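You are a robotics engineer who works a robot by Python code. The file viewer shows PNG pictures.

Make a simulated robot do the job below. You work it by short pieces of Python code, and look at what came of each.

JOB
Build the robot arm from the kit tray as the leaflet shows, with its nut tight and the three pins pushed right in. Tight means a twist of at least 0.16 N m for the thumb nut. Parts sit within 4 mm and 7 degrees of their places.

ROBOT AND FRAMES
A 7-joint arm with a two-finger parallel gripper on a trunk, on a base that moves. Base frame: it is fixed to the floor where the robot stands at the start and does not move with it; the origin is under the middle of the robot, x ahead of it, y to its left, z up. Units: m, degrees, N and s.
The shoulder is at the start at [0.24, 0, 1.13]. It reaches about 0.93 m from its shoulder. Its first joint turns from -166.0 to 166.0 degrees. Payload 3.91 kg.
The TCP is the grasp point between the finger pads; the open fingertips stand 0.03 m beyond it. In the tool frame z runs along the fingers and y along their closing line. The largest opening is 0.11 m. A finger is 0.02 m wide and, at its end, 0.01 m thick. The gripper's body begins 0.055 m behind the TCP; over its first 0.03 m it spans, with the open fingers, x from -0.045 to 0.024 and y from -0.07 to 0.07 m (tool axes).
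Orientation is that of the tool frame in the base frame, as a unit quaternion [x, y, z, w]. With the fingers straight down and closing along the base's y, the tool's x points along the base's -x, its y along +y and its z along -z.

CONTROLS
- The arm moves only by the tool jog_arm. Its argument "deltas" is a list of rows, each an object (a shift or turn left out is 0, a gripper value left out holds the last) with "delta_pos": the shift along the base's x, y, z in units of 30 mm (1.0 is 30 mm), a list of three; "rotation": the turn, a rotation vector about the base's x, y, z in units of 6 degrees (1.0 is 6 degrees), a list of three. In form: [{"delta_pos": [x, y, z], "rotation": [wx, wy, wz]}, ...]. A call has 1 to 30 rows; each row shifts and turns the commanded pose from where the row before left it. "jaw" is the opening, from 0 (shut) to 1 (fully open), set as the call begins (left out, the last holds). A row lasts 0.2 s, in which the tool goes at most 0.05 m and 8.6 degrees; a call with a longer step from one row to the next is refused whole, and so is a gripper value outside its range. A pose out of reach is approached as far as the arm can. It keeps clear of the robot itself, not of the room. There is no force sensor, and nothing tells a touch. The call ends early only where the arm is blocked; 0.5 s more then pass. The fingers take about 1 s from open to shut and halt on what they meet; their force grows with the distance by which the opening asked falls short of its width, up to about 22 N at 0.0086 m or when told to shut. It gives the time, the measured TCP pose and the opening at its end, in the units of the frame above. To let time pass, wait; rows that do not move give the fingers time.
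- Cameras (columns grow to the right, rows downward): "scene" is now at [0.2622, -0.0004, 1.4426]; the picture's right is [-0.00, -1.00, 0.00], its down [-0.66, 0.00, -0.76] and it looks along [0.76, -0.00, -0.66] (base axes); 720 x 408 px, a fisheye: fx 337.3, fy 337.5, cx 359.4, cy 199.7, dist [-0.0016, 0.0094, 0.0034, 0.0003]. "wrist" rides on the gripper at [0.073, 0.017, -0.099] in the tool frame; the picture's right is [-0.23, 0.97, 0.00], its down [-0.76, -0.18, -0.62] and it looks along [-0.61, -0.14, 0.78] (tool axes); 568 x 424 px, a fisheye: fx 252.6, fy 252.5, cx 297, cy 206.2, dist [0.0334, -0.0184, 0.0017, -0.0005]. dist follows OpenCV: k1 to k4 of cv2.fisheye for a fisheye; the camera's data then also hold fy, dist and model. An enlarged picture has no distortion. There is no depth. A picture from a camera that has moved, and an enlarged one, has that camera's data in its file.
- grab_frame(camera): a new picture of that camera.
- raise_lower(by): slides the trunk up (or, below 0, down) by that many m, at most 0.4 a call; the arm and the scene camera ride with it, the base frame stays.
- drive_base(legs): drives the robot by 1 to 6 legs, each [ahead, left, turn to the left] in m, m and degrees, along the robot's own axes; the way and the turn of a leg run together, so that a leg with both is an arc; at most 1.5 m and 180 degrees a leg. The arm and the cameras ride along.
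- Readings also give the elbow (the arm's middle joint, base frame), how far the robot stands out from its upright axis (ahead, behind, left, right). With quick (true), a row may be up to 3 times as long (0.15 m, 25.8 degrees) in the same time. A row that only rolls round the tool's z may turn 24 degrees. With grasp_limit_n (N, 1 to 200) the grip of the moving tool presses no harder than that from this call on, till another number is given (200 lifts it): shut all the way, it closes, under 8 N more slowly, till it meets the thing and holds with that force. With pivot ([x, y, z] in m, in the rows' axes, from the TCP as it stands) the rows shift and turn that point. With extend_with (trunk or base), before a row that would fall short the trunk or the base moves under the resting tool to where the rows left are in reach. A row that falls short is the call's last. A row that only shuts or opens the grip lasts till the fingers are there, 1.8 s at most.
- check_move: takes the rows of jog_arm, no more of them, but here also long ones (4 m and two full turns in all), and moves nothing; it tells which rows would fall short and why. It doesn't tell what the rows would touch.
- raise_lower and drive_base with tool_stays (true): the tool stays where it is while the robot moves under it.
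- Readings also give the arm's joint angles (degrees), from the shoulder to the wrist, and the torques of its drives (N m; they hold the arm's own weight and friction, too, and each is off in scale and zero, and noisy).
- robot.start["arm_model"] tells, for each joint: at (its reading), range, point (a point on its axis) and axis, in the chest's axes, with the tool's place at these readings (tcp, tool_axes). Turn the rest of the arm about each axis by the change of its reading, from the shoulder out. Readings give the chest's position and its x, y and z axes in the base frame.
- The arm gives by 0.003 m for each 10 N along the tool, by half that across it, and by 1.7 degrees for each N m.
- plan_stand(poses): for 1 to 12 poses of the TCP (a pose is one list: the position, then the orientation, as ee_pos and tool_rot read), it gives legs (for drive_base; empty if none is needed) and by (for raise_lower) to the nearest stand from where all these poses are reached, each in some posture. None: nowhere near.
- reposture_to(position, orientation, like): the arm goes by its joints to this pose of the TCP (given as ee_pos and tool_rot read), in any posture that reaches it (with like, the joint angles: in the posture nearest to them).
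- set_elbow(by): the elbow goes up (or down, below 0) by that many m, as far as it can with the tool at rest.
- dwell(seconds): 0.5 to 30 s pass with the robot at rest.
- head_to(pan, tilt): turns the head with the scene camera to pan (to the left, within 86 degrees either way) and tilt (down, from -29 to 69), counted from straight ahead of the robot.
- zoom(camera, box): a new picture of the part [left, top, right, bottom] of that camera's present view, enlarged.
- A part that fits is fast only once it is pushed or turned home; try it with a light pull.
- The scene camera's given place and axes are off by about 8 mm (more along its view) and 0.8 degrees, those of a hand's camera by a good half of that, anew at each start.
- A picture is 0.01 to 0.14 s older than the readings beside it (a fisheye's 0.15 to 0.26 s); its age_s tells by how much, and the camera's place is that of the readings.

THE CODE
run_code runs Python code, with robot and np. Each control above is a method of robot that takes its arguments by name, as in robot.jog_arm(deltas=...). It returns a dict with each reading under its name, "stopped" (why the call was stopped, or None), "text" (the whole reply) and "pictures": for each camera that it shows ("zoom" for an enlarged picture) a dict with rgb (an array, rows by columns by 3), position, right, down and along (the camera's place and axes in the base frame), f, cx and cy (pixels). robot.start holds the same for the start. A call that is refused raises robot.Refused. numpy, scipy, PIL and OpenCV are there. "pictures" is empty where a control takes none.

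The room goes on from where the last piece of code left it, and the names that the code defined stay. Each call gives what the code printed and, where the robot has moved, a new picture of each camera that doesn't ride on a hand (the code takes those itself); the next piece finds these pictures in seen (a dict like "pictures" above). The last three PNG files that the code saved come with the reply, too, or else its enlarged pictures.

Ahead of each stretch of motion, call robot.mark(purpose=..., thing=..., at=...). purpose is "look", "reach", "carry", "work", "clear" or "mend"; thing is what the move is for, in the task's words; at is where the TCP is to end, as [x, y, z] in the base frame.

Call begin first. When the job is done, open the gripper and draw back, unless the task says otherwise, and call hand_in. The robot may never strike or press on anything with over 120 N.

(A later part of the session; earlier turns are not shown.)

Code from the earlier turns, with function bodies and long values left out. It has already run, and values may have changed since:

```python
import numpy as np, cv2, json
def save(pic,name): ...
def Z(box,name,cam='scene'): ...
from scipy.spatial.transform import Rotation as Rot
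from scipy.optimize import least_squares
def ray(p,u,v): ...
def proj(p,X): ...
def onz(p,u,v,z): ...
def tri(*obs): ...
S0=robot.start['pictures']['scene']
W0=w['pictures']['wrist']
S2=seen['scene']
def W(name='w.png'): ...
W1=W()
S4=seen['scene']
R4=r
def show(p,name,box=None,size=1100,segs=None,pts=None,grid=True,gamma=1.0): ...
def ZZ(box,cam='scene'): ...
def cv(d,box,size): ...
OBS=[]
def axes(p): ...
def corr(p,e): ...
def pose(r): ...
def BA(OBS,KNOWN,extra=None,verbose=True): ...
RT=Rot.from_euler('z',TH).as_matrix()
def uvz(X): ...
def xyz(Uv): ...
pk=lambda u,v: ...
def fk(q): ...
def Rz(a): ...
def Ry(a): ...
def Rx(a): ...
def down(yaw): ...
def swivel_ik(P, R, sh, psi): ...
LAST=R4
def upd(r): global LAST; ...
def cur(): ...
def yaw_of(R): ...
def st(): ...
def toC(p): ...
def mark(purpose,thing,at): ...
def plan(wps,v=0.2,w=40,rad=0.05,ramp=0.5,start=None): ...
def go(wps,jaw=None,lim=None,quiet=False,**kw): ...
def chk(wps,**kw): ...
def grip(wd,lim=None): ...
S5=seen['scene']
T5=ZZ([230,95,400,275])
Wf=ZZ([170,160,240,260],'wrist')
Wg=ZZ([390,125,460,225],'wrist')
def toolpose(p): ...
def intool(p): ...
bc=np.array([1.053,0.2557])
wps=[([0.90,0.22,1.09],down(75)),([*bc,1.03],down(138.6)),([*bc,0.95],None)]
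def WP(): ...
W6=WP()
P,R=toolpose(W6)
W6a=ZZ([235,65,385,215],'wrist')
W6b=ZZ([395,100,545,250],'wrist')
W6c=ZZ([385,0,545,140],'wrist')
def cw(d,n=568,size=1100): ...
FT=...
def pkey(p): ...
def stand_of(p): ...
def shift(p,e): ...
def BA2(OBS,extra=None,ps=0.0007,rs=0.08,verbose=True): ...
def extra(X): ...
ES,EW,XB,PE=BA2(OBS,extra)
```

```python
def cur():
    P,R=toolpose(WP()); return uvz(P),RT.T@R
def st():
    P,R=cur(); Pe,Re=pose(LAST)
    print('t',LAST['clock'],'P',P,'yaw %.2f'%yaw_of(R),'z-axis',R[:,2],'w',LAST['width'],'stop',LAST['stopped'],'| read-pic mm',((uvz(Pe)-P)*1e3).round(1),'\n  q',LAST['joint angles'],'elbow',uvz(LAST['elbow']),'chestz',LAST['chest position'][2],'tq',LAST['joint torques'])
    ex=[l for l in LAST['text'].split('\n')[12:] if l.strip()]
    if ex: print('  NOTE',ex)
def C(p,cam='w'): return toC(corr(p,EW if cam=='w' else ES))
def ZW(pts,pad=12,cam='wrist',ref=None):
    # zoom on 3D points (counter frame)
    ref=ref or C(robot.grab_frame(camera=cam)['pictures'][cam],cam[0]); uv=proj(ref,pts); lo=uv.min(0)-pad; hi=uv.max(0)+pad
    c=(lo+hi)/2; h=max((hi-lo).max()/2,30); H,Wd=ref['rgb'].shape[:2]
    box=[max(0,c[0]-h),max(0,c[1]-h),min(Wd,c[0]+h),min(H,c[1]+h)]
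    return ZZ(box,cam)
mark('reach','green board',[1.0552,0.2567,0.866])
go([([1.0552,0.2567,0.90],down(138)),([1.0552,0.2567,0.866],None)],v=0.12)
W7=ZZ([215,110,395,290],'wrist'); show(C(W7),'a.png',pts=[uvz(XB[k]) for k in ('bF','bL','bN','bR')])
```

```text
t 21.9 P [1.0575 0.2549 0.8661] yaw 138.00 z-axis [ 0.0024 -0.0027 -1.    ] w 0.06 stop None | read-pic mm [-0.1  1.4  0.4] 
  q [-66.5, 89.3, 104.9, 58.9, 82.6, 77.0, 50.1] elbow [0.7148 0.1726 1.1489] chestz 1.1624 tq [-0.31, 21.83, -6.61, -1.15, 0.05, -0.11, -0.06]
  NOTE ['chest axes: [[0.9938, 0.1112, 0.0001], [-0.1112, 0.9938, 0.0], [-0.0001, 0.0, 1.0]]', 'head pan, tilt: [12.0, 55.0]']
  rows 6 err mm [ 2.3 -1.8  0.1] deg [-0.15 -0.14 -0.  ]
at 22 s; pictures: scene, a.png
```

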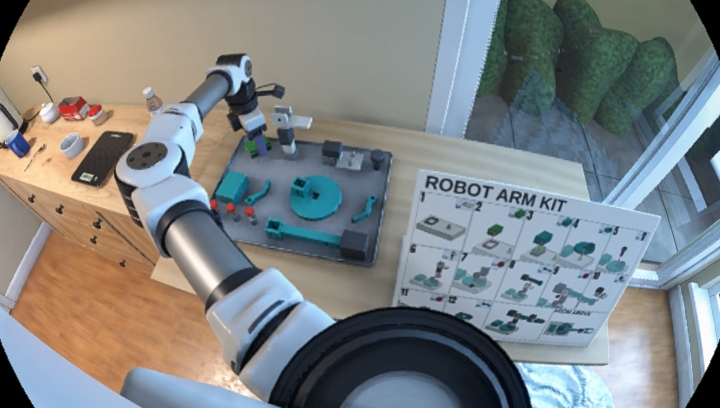

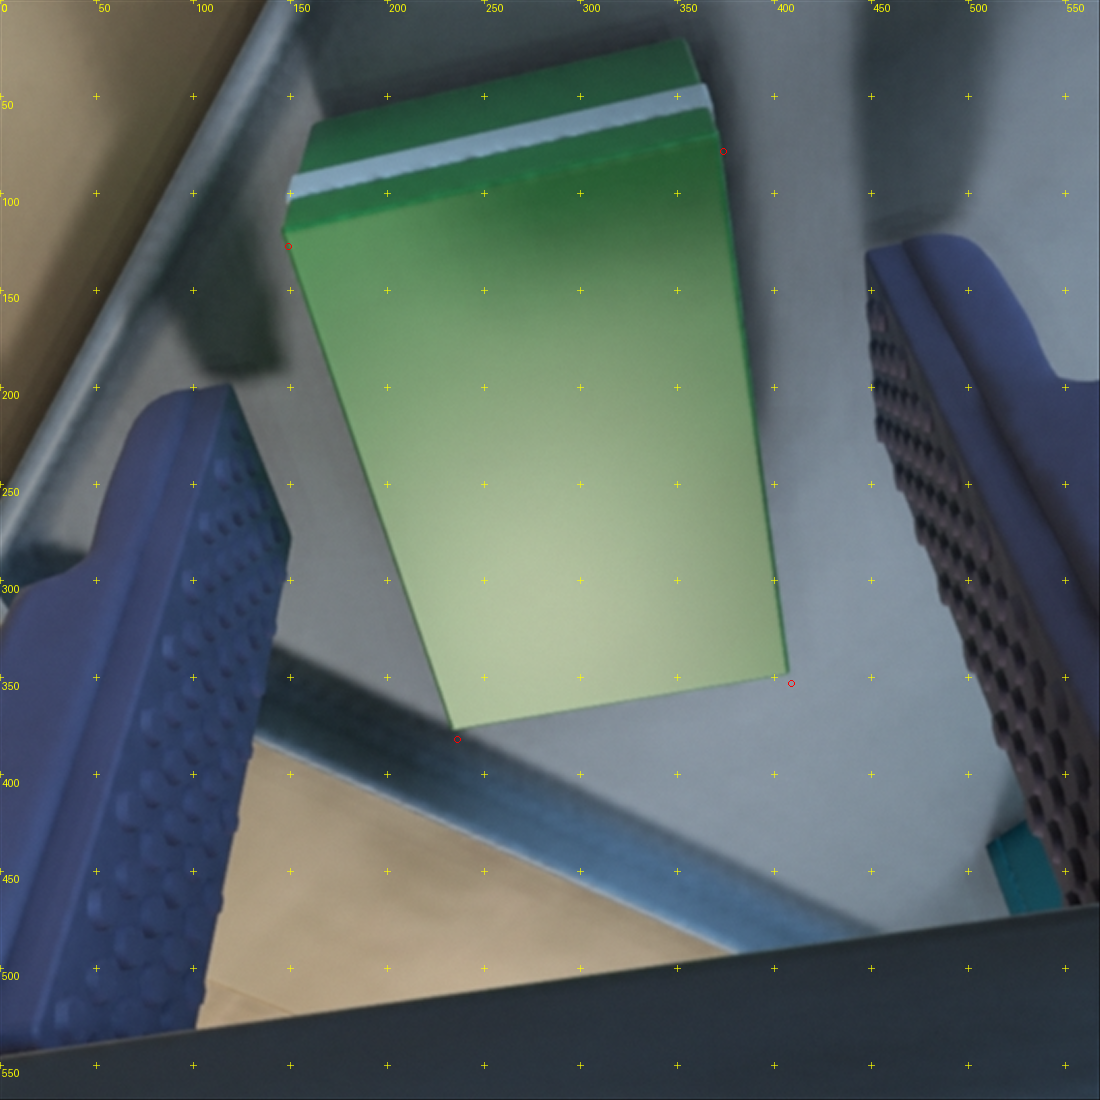

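```python
OBS.append(('w',W7,cw(dict(bF=(283,231),bR=(719,132),bN=(789,672),bL=(453,730))),0.8))
grip(0.0)
W8=ZZ([215,110,395,290],'wrist'); show(C(W8),'a.png')
wps=[([1.0552,0.2567,1.06],None),([1.02,0.0,1.06],down(160)),([0.998,-0.32,1.02],down(180))]
chk(wps)
for P in ([0.998,-0.32,1.02],[0.998,-0.355,0.90]):
  for psi in (0,15,30): print(psi,swivel_ik(np.array(P),down(180),np.array([0.538,-0.143,1.162]),psi))
```

```text
t 22.8 P [1.0575 0.2546 0.8661] yaw 137.99 z-axis [ 0.0024 -0.0024 -1.    ] w 0.0355 stop None | read-pic mm [-0.1  1.3  0.3] 
  q [-66.5, 89.3, 104.9, 59.0, 82.6, 77.0, 50.1] elbow [0.7148 0.1726 1.1489] chestz 1.1623 tq [-0.73, 22.25, -7.03, -1.43, 0.04, -0.15, -0.06]
  NOTE ['chest axes: [[0.9938, 0.1112, 0.0], [-0.1112, 0.9938, 0.0], [0.0, 0.0, 1.0]]', 'head pan, tilt: [12.0, 55.0]']
22 rows: every row is in reach
0 (array([-31.,  94.,  84., 104.,  84.,  94., -73.]), array([0.8623, 0.0136, 1.1935]))
15 (array([-32., 106.,  93., 104.,  75.,  83., -71.]), array([0.851 , 0.0083, 1.2609]))
30 (array([-30., 118., 103., 104.,  65.,  72., -67.]), array([ 0.8341, -0.0133,  1.3237]))
0 (array([-26.,  86.,  95., 102.,  95.,  86., -76.]), array([ 0.8753, -0.0162,  1.1335]))
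15 (array([-24.,  97., 105., 102.,  85.,  74., -76.]), array([ 0.8784, -0.0272,  1.1994]))
30 (array([-20., 108., 115., 102.,  75.,  63., -74.]), array([ 0.874 , -0.0533,  1.2609]))
at 23 s; pictures: scene, a.png
```

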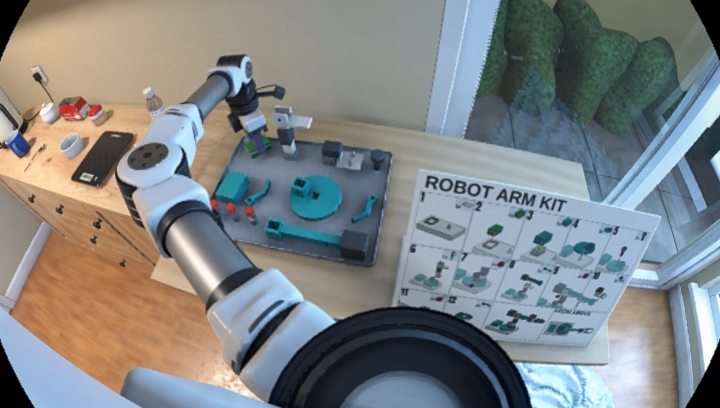

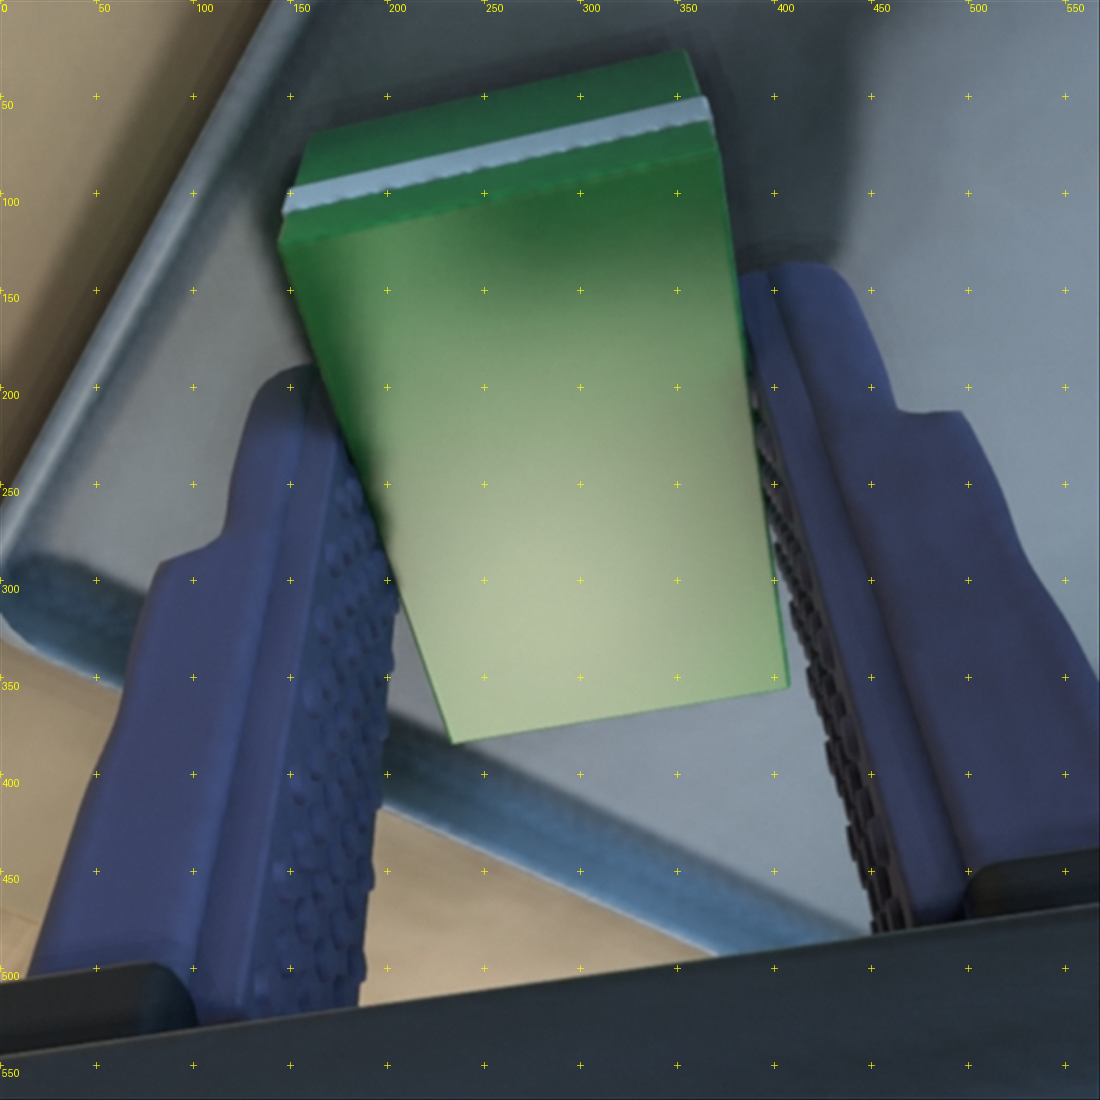

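```python
import time
OBS.pop()
_go=go
def go(wps,quiet=False,**kw):
    kw.setdefault('w',42)
    rows,Xs,Qs=plan(wps,**{k:v for k,v in kw.items() if k not in('jaw','lim')})
    r=_go(wps,quiet=True,**kw); time.sleep(0.5)
    if not quiet:
        st(); P,R=cur(); print('  rows',len(rows),'err mm',((P-Xs[-1])*1e3).round(1),'deg',np.degrees((Rot.from_matrix(R)*Qs[-1].inv()).as_rotvec()).round(2))
    return r
def st():
    P,R=cur(); Pe,Re=pose(LAST)
    print('t',LAST['clock'],'P',P,'yaw %.2f'%yaw_of(R),'z-axis',R[:,2],'w',LAST['width'],'stop',LAST['stopped'],'| read-pic mm',((uvz(Pe)-P)*1e3).round(1),'\n  q',LAST['joint angles'],'elbow',uvz(LAST['elbow']),'chestz',LAST['chest position'][2],'tq',LAST['joint torques'])
    ls=LAST['text'].split('\n'); ex=[l for l in ls if l.strip() and l.split(':')[0] not in R4]
    if ex: print('  NOTE',ex)
mark('carry','green board',[0.995,-0.355,0.89])
go([([1.0575,0.2546,1.06],None),([1.02,0.0,1.06],down(165)),([0.985,-0.30,1.0],down(180))],v=0.22,rad=[0.05,0.1])
W9=WP(); show(C(W9),'a.png')
```

```text
t 27.2 P [ 0.9859 -0.3031  1.0024] yaw 180.31 z-axis [ 0.0003 -0.0021 -1.    ] w 0.0355 stop None | read-pic mm [-0.5  2.2 -0.5] 
  q [-35.1, 107.7, 96.1, 108.9, 75.0, 78.8, -71.8] elbow [0.8397 0.0254 1.2664] chestz 1.1627 tq [-1.02, 16.11, -8.87, -2.28, -0.03, -0.09, -0.03]
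  NOTE ["joints allow a turn about the tool's z of: [240.0, -100.0]"]
  rows 20 err mm [ 0.9 -3.1  2.4] deg [-0.12 -0.01  0.31]
at 27 s; pictures: scene, a.png
```

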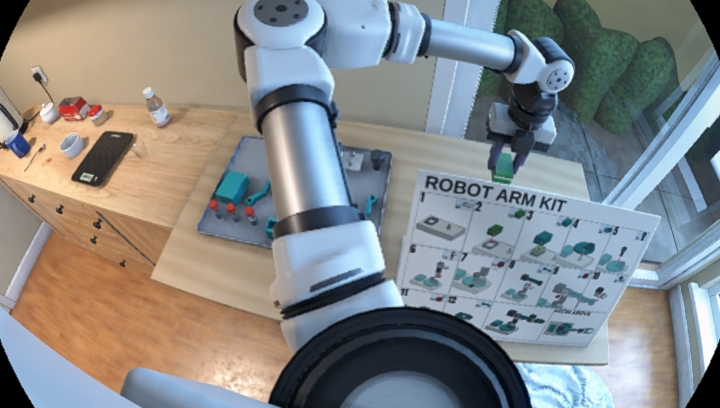

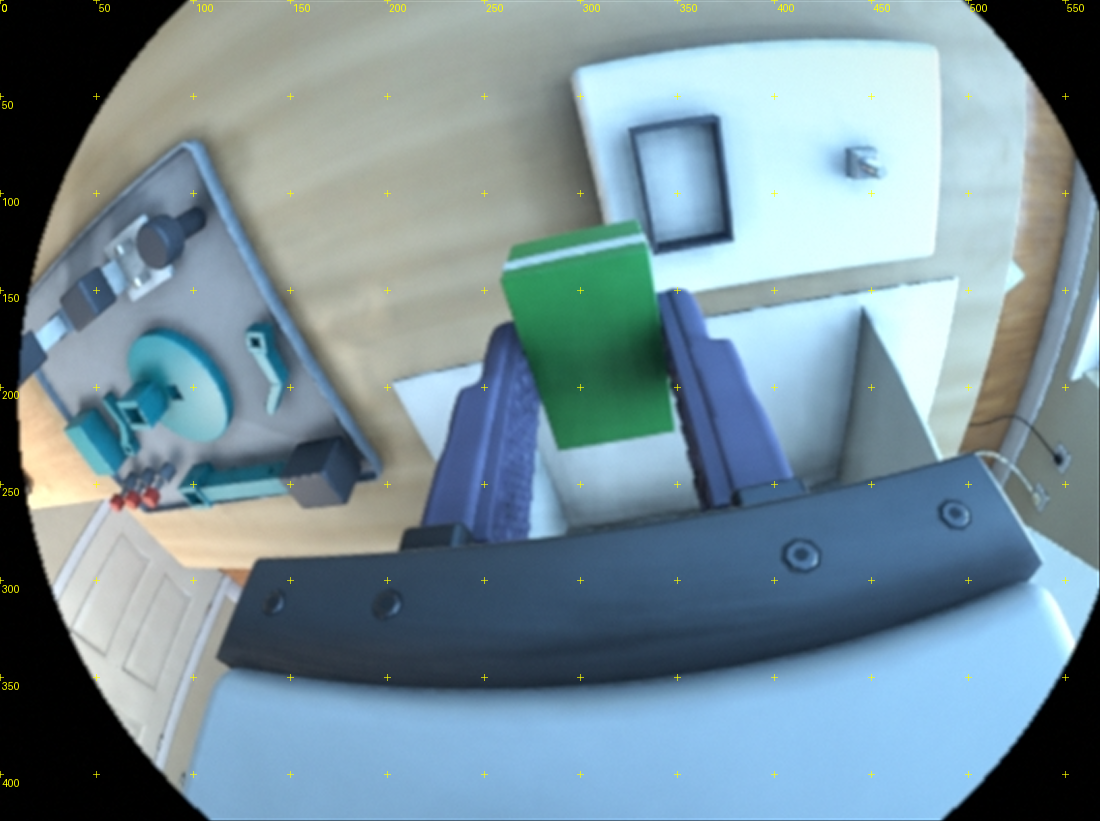

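```python
print(cur())
W9a=ZZ([305,45,395,135],'wrist'); show(W9a,'a.png')
W9b=ZZ([415,55,475,115],'wrist'); show(W9b,'b.png',size=800)
W9c=ZZ([285,0,525,240],'wrist'); show(W9c,'c.png',size=1300)
W9d=ZZ([215,100,395,280],'wrist'); W9e=ZZ([40,60,200,270],'wrist')
```

```text
(array([ 0.9859, -0.3031,  1.0024]), array([[ 1.    ,  0.0053,  0.0003],
       [ 0.0053, -1.    , -0.0021],
       [ 0.0002,  0.0021, -1.    ]]))
at 27 s; pictures: a.png, b.png, c.png
```

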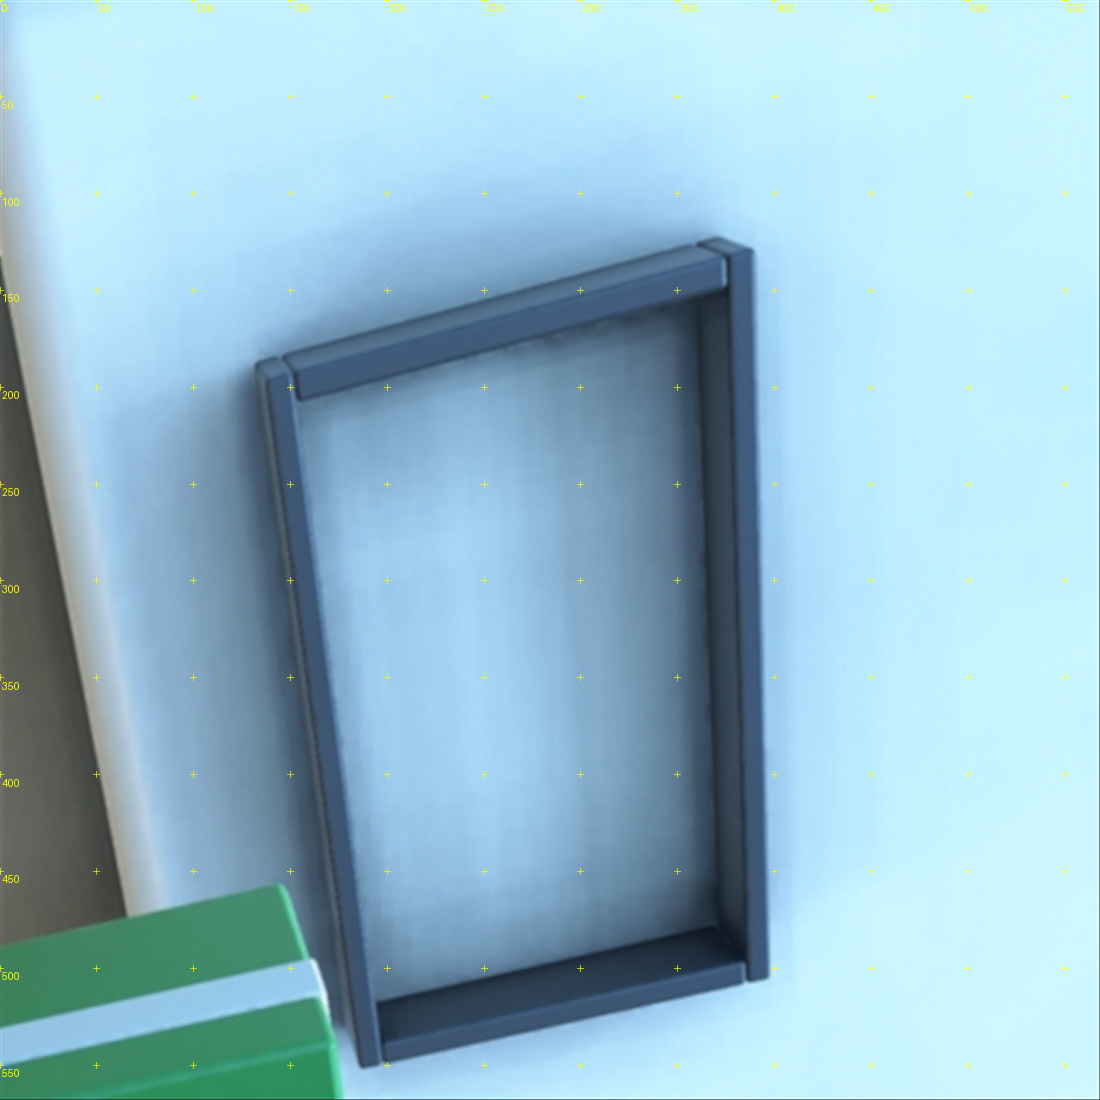

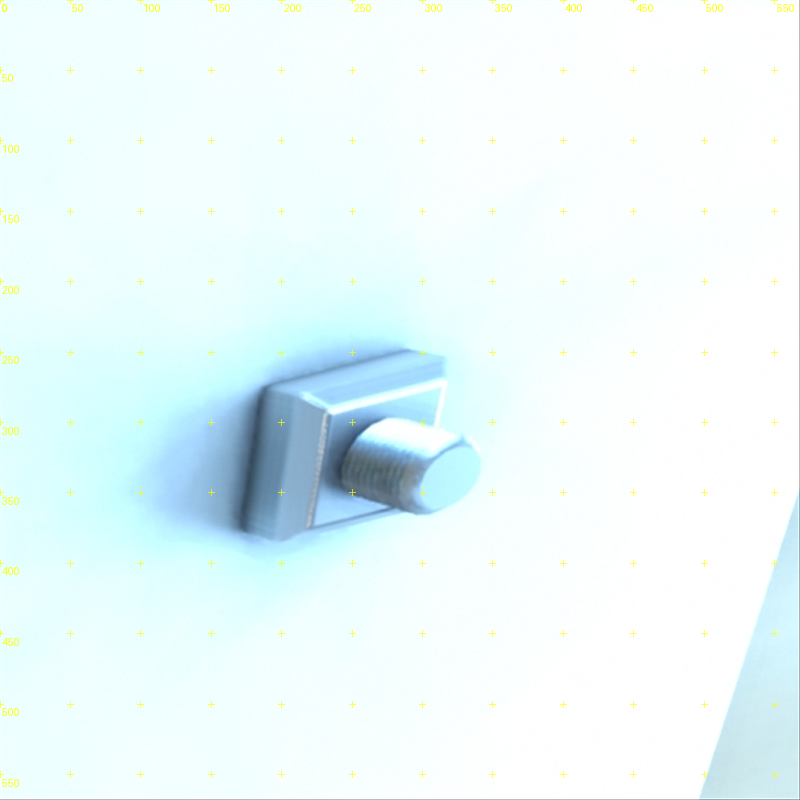

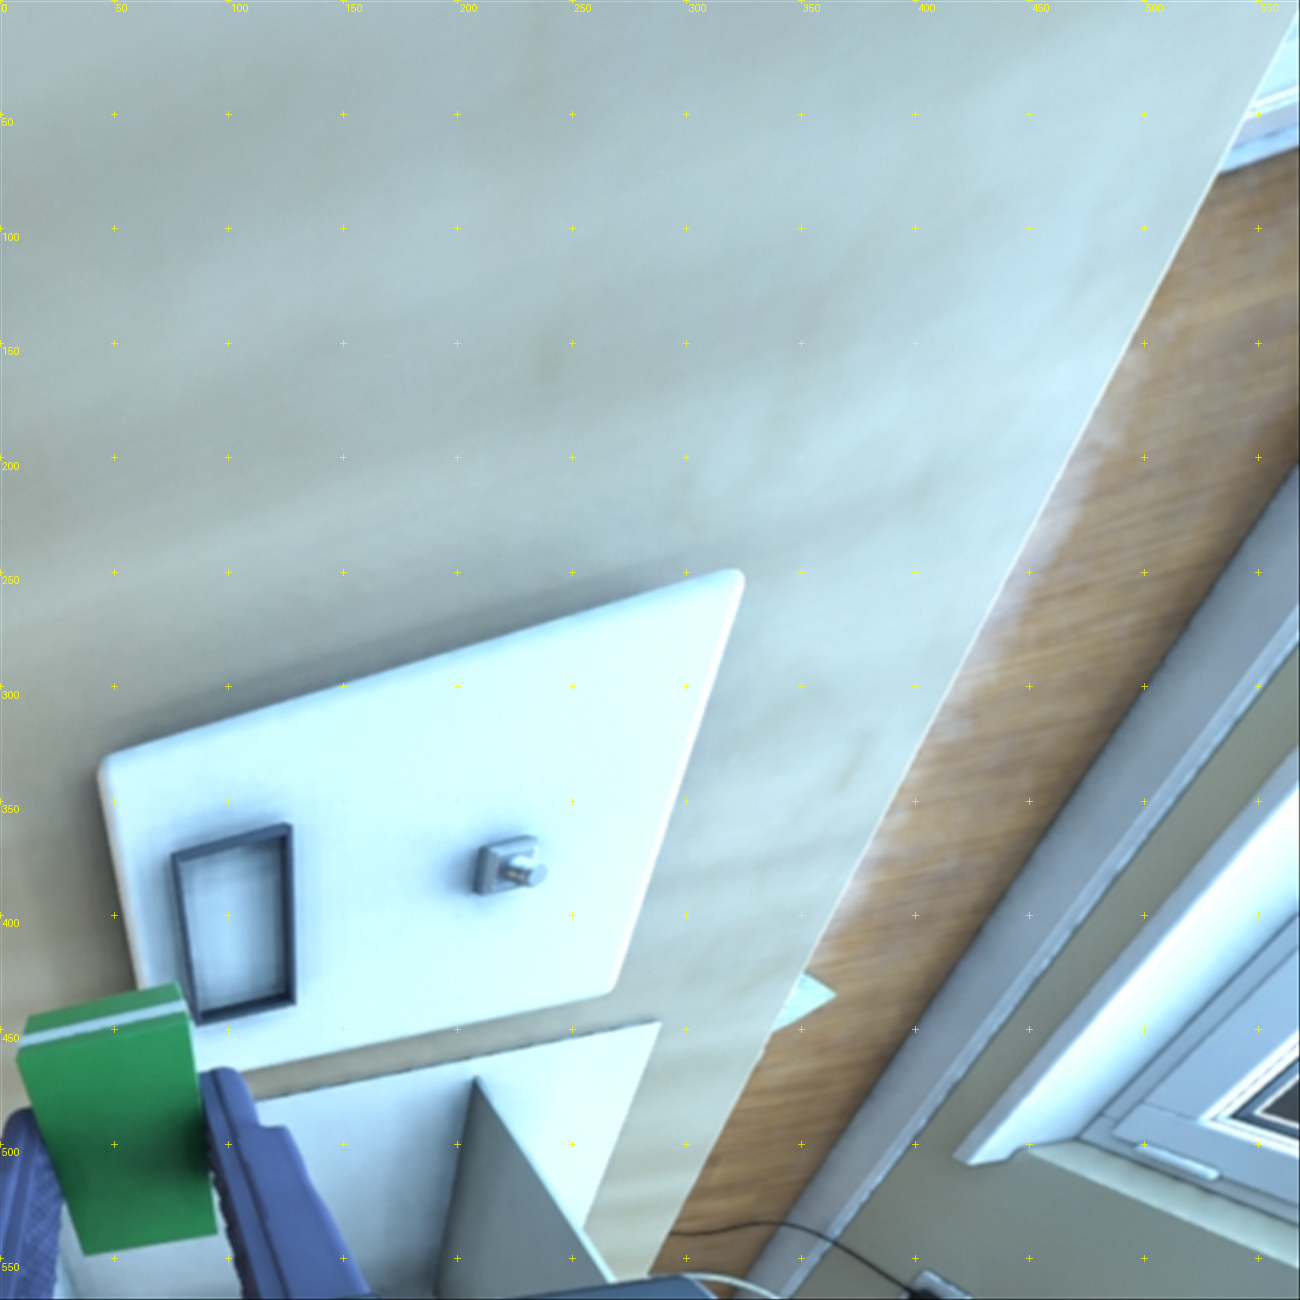

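```python
show(W9d,'a.png'); show(W9e,'b.png',size=1300)
T9=ZZ([460,20,600,200]); show(T9,'c.png')
```

```text
at 27 s; pictures: a.png, b.png, c.png
```

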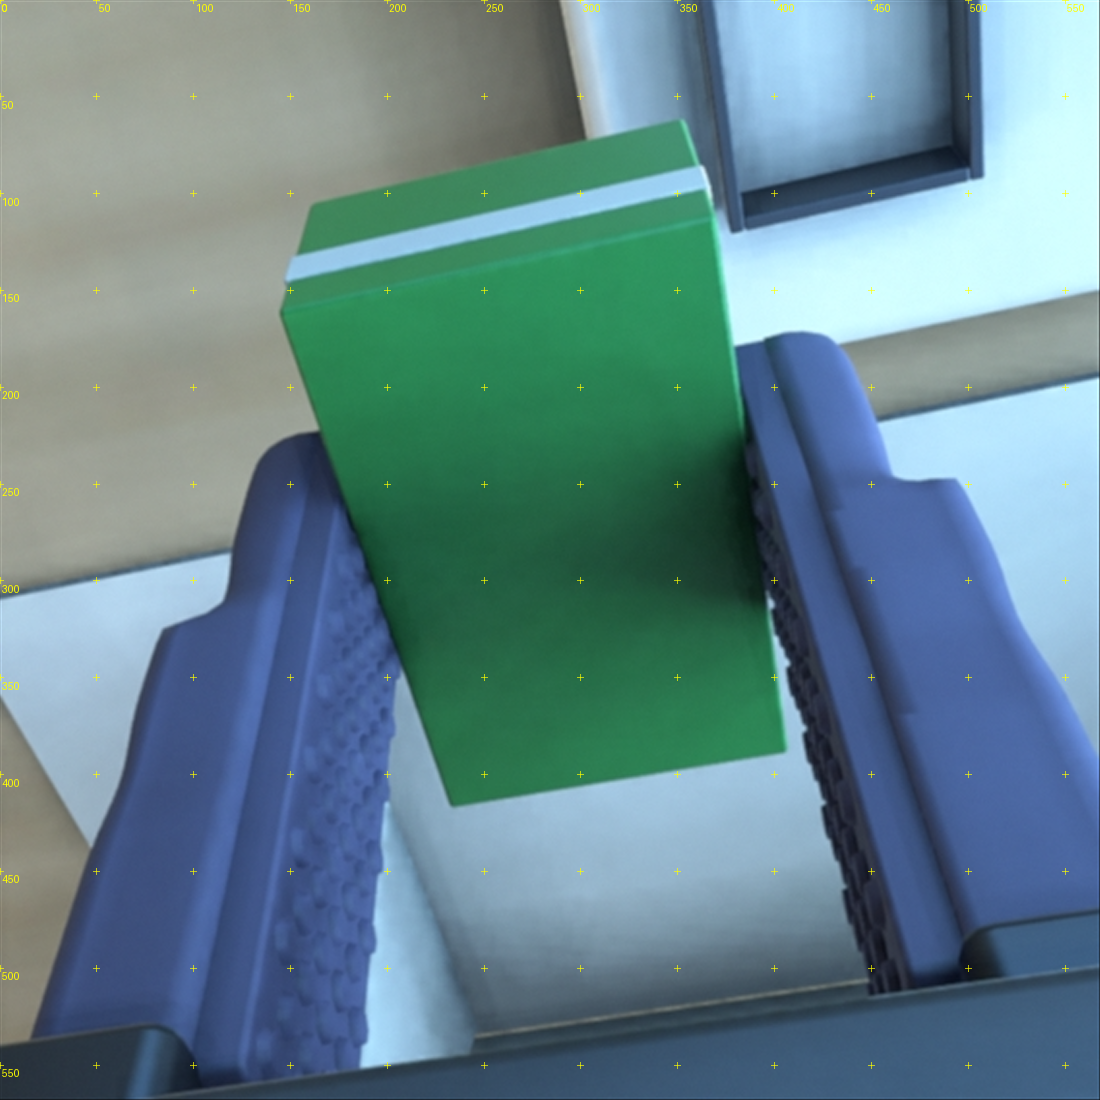

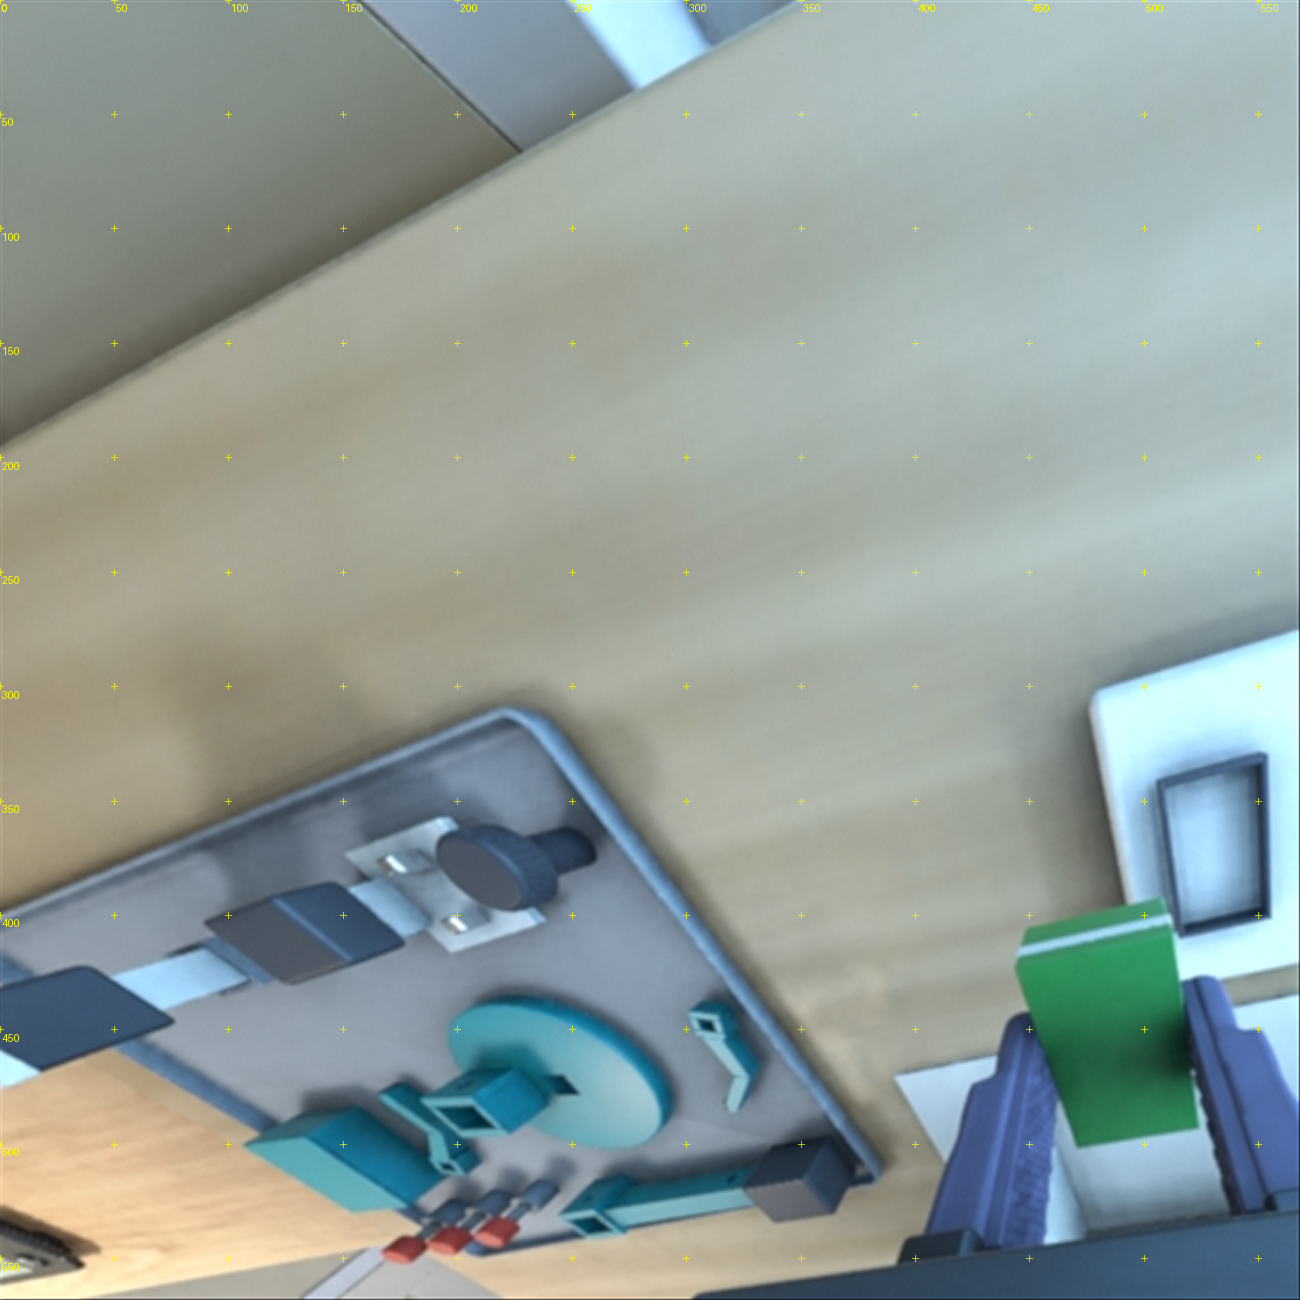

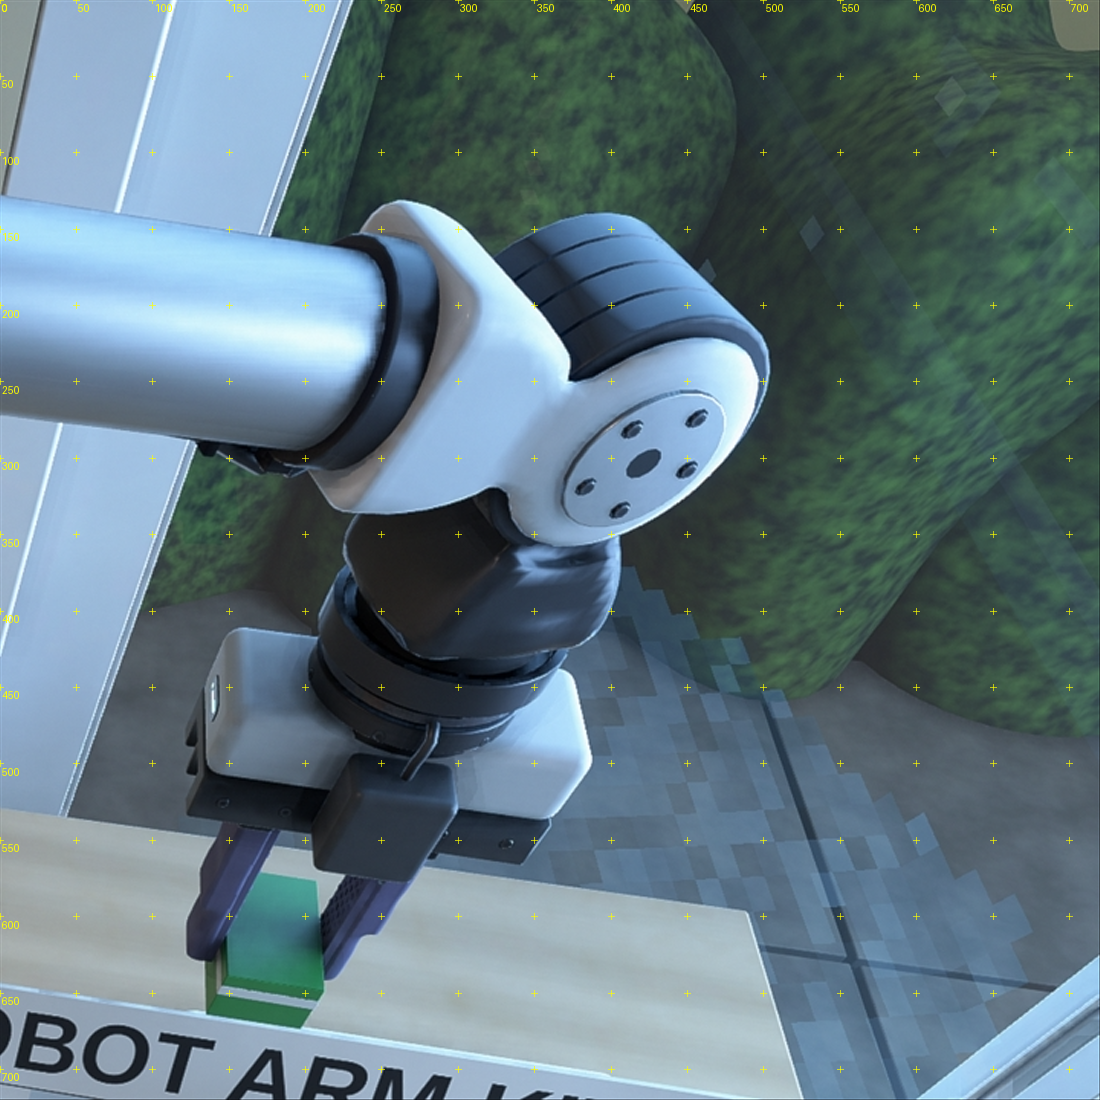

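```python
OBS.append(('w',W9a,cw(dict(frFL=(267,378),frFR=(754,250),frNR=(769,979),frNL=(361,1067))),1.0))
OBS.append(('w',W9e,cw(dict(fR=(708,1025),nut=(483,869),foot=(895,1074),p1=(402,1251),p2=(449,1241),p3=(495,1233)),size=1300),1.0))
for o in OBS:
    o[2].pop('frNLb',None); o[2].pop('frNRb',None)
ES,EW,XB,PE=BA2(OBS,extra)
for k in ['frNL','frNR','frFR','gus','foot','nut','fR']: print(k,uvz(XB[k]))
zf=uvz(XB['frNL'])[2]
def pz(p,d,z,size=1100,n=568):
    o={k:onz(p,u,v,z) for k,(u,v) in cw(d,n,size).items()}
    for k,v in o.items(): print(' ',k,v)
    return o
Fo=pz(C(W9a),dict(FL=(267,378),FR=(754,250),NR=(769,979),NL=(361,1067)),zf)
Fi=pz(C(W9a),dict(FL=(299,400),FR=(726,288),NR=(743,962),NL=(381,1043)),zf)
print('centre',np.mean(list(Fo.values()),0),np.mean(list(Fi.values()),0))
def atUV(p,uv,X):
    o,d=ray(p,*uv); t=((X[:2]-o[:2])@d[:2])/(d[:2]@d[:2]); return o+t*d
print('floor',atUV(C(W9a),np.array([717,926])/1.9366,Fi['NR']))
def pnp(obs,x0,prior=None,dims=None):
    # obs: list of (cam, model pts, pixel pts); x0=[t(3),rotvec deg(3)]
    x0=np.array(x0,float); prior=np.array(prior if prior is not None else [1,1,1,90,90,90],float)
    def f(x):
        R=Rot.from_rotvec(np.radians(x[3:6]-x0[3:6])).as_matrix()@Rot.from_rotvec(np.radians(x0[3:6])).as_matrix()
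        return np.concatenate([(proj(p,np.array(M)@R.T+x[:3])-np.array(uv)).ravel() for p,M,uv in obs]+[(x-x0)/prior])
    s=least_squares(f,x0,x_scale='jac'); x=s.x
    R=Rot.from_rotvec(np.radians(x[3:6]-x0[3:6])).as_matrix()@Rot.from_rotvec(np.radians(x0[3:6])).as_matrix()
    sd=np.sqrt(np.diag(np.linalg.inv(s.jac.T@s.jac)))
    print('  t',x[:3],'drot',(x[3:]-x0[3:]).round(2),'res',s.fun[:-6].round(1),'sd',(sd[:3]*1e3).round(2),sd[3:].round(2)); return x[:3],R
def TC(p): return corr(intool(p),EW)
k11=568/1100
a_,b_,h_=0.029,0.018,0.024
tB,RB=pnp([(TC(W9d),[(a_,-b_,0),(a_,b_,0),(-a_,b_,0),(-a_,-b_,0),(a_,-b_,h_),(a_,b_,h_)],np.array([(281,313),(714,216),(787,751),(452,806),(312,205),(683,120)])*k11)],[0,0,0.019,0,0,0])
pz(C(W9c),dict(gusR=(475,1076),footR=(661,1021)),0.819,1300)
pz(C(W9c),dict(FL=(103,757),FR=(748,566),NR=(613,991)),zf-0.009,1300)
```

```text
rms 0.6968109455471131 max 4.677828701248814 finger [-0.     -0.0003]
scene [-0.6643 -0.7892 -0.0078] [-1.7132  5.1961 19.3615] sd [0.1409 0.1184 0.101 ] [1.3572 1.8142 1.5278]
wrist [ 0.5508 -0.3311 -0.3107] [-4.9549 -2.4495  9.4044] sd [0.1248 0.1099 0.0742] [0.3212 0.7002 0.8198]
stand [-0.02  0.    0.1 ] [-0.6  1.3  0.1]
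stand [ 0.01 -0.02 -0.01] [-1.8  1.4 -0.9]
pose [ 0.2622 -0.0004  1.4426] [-0.05  0.01  0.01] [-0.   0.   0.1]
pose [0.4932 0.1428 1.4347] [-0.02 -0.06  0.04] [0.1 0.2 0. ]
pose [0.4864 0.187  1.4287] [ 0.04 -0.   -0.06] [ 0.1 -0.2 -0.1]
pose [0.5807 0.4241 1.1759] [0.   0.01 0.02] [-0.3  0.1 -0.3]
pose [0.6446 0.2131 1.2124] [ 0.08  0.03 -0.01] [-0.4  0.1 -0.2]
pose [ 0.5558 -0.063   1.4546] [-0.    0.08  0.01] [-0.1  0.  -0. ]
pose [1.0642 0.3183 1.0482] [-0.07 -0.01  0.14] [ 0.3 -0.6  0.2]
pose [ 1.0884 -0.1957  1.1019] [ 0.25  0.04 -0.19] [0.3 0.3 0.3]
frNL [ 0.9602 -0.3302  0.8602]
frNR [ 0.9602 -0.3723  0.8602]
frFR [ 1.0246 -0.372   0.8601]
gus [ 0.8802 -0.2174  0.8218]
foot [ 0.8926 -0.1373  0.8186]
nut [ 1.0577 -0.0483  0.8682]
fR [ 0.9594 -0.056   0.8335]
  FL [ 1.0244 -0.3312  0.8602]
  FR [ 1.0245 -0.3734  0.8602]
  NR [ 0.9601 -0.3739  0.8602]
  NL [ 0.96   -0.3318  0.8602]
  FL [ 1.0221 -0.3337  0.8602]
  FR [ 1.0222 -0.371   0.8602]
  NR [ 0.9625 -0.3713  0.8602]
  NL [ 0.9621 -0.3341  0.8602]
centre [ 0.9922 -0.3525  0.8602] [ 0.9922 -0.3525  0.8602]
floor [ 0.9625 -0.3714  0.8492]
  t [-0.0021 -0.      0.018 ] drot [0.2  0.22 0.09] res [-0.5 -0.5  0.3  0.2  0.3 -0.4 -0.2 -0.2 -0.3  0.6  0.3  0.2] sd [0.15 0.09 0.31] [0.36 0.29 0.17]
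  gusR [ 0.8845 -0.4757  0.819 ]
  footR [ 0.896  -0.5602  0.819 ]
  FL [ 1.0575 -0.3129  0.8512]
  FR [ 1.0585 -0.5052  0.8512]
  NR [ 0.9336 -0.5066  0.8512]
at 27 s; pictures: none, as the robot has not moved
```

```python
go([([0.992,-0.353,0.95],down(180)),([0.992,-0.353,0.912],None)],v=0.13,rad=0.03)
W10=ZZ([225,80,385,240],'wrist'); show(W10,'a.png',size=1300)
W10b=ZZ([440,90,545,200],'wrist'); show(W10b,'b.png',size=900)
W10f=WP(); show(W10f,'c.png')
```

```text
t 29.1 P [ 0.9901 -0.3496  0.9117] yaw 179.68 z-axis [-0.0017  0.0002 -1.    ] w 0.0355 stop None | read-pic mm [ 0.9  2.7 -0.1] 
  q [-25.6, 100.6, 105.3, 103.8, 82.9, 72.9, -75.7] elbow [ 0.8756 -0.0253  1.2201] chestz 1.1627 tq [-0.58, 16.59, -8.28, -1.36, 0.1, -0.13, 0.01]
  NOTE ["joints allow a turn about the tool's z of: [240.0, -100.0]"]
  rows 7 err mm [-1.9  3.4 -0.3] deg [ 0.01  0.1  -0.32]
at 29 s; pictures: scene, a.png, b.png, c.png
```

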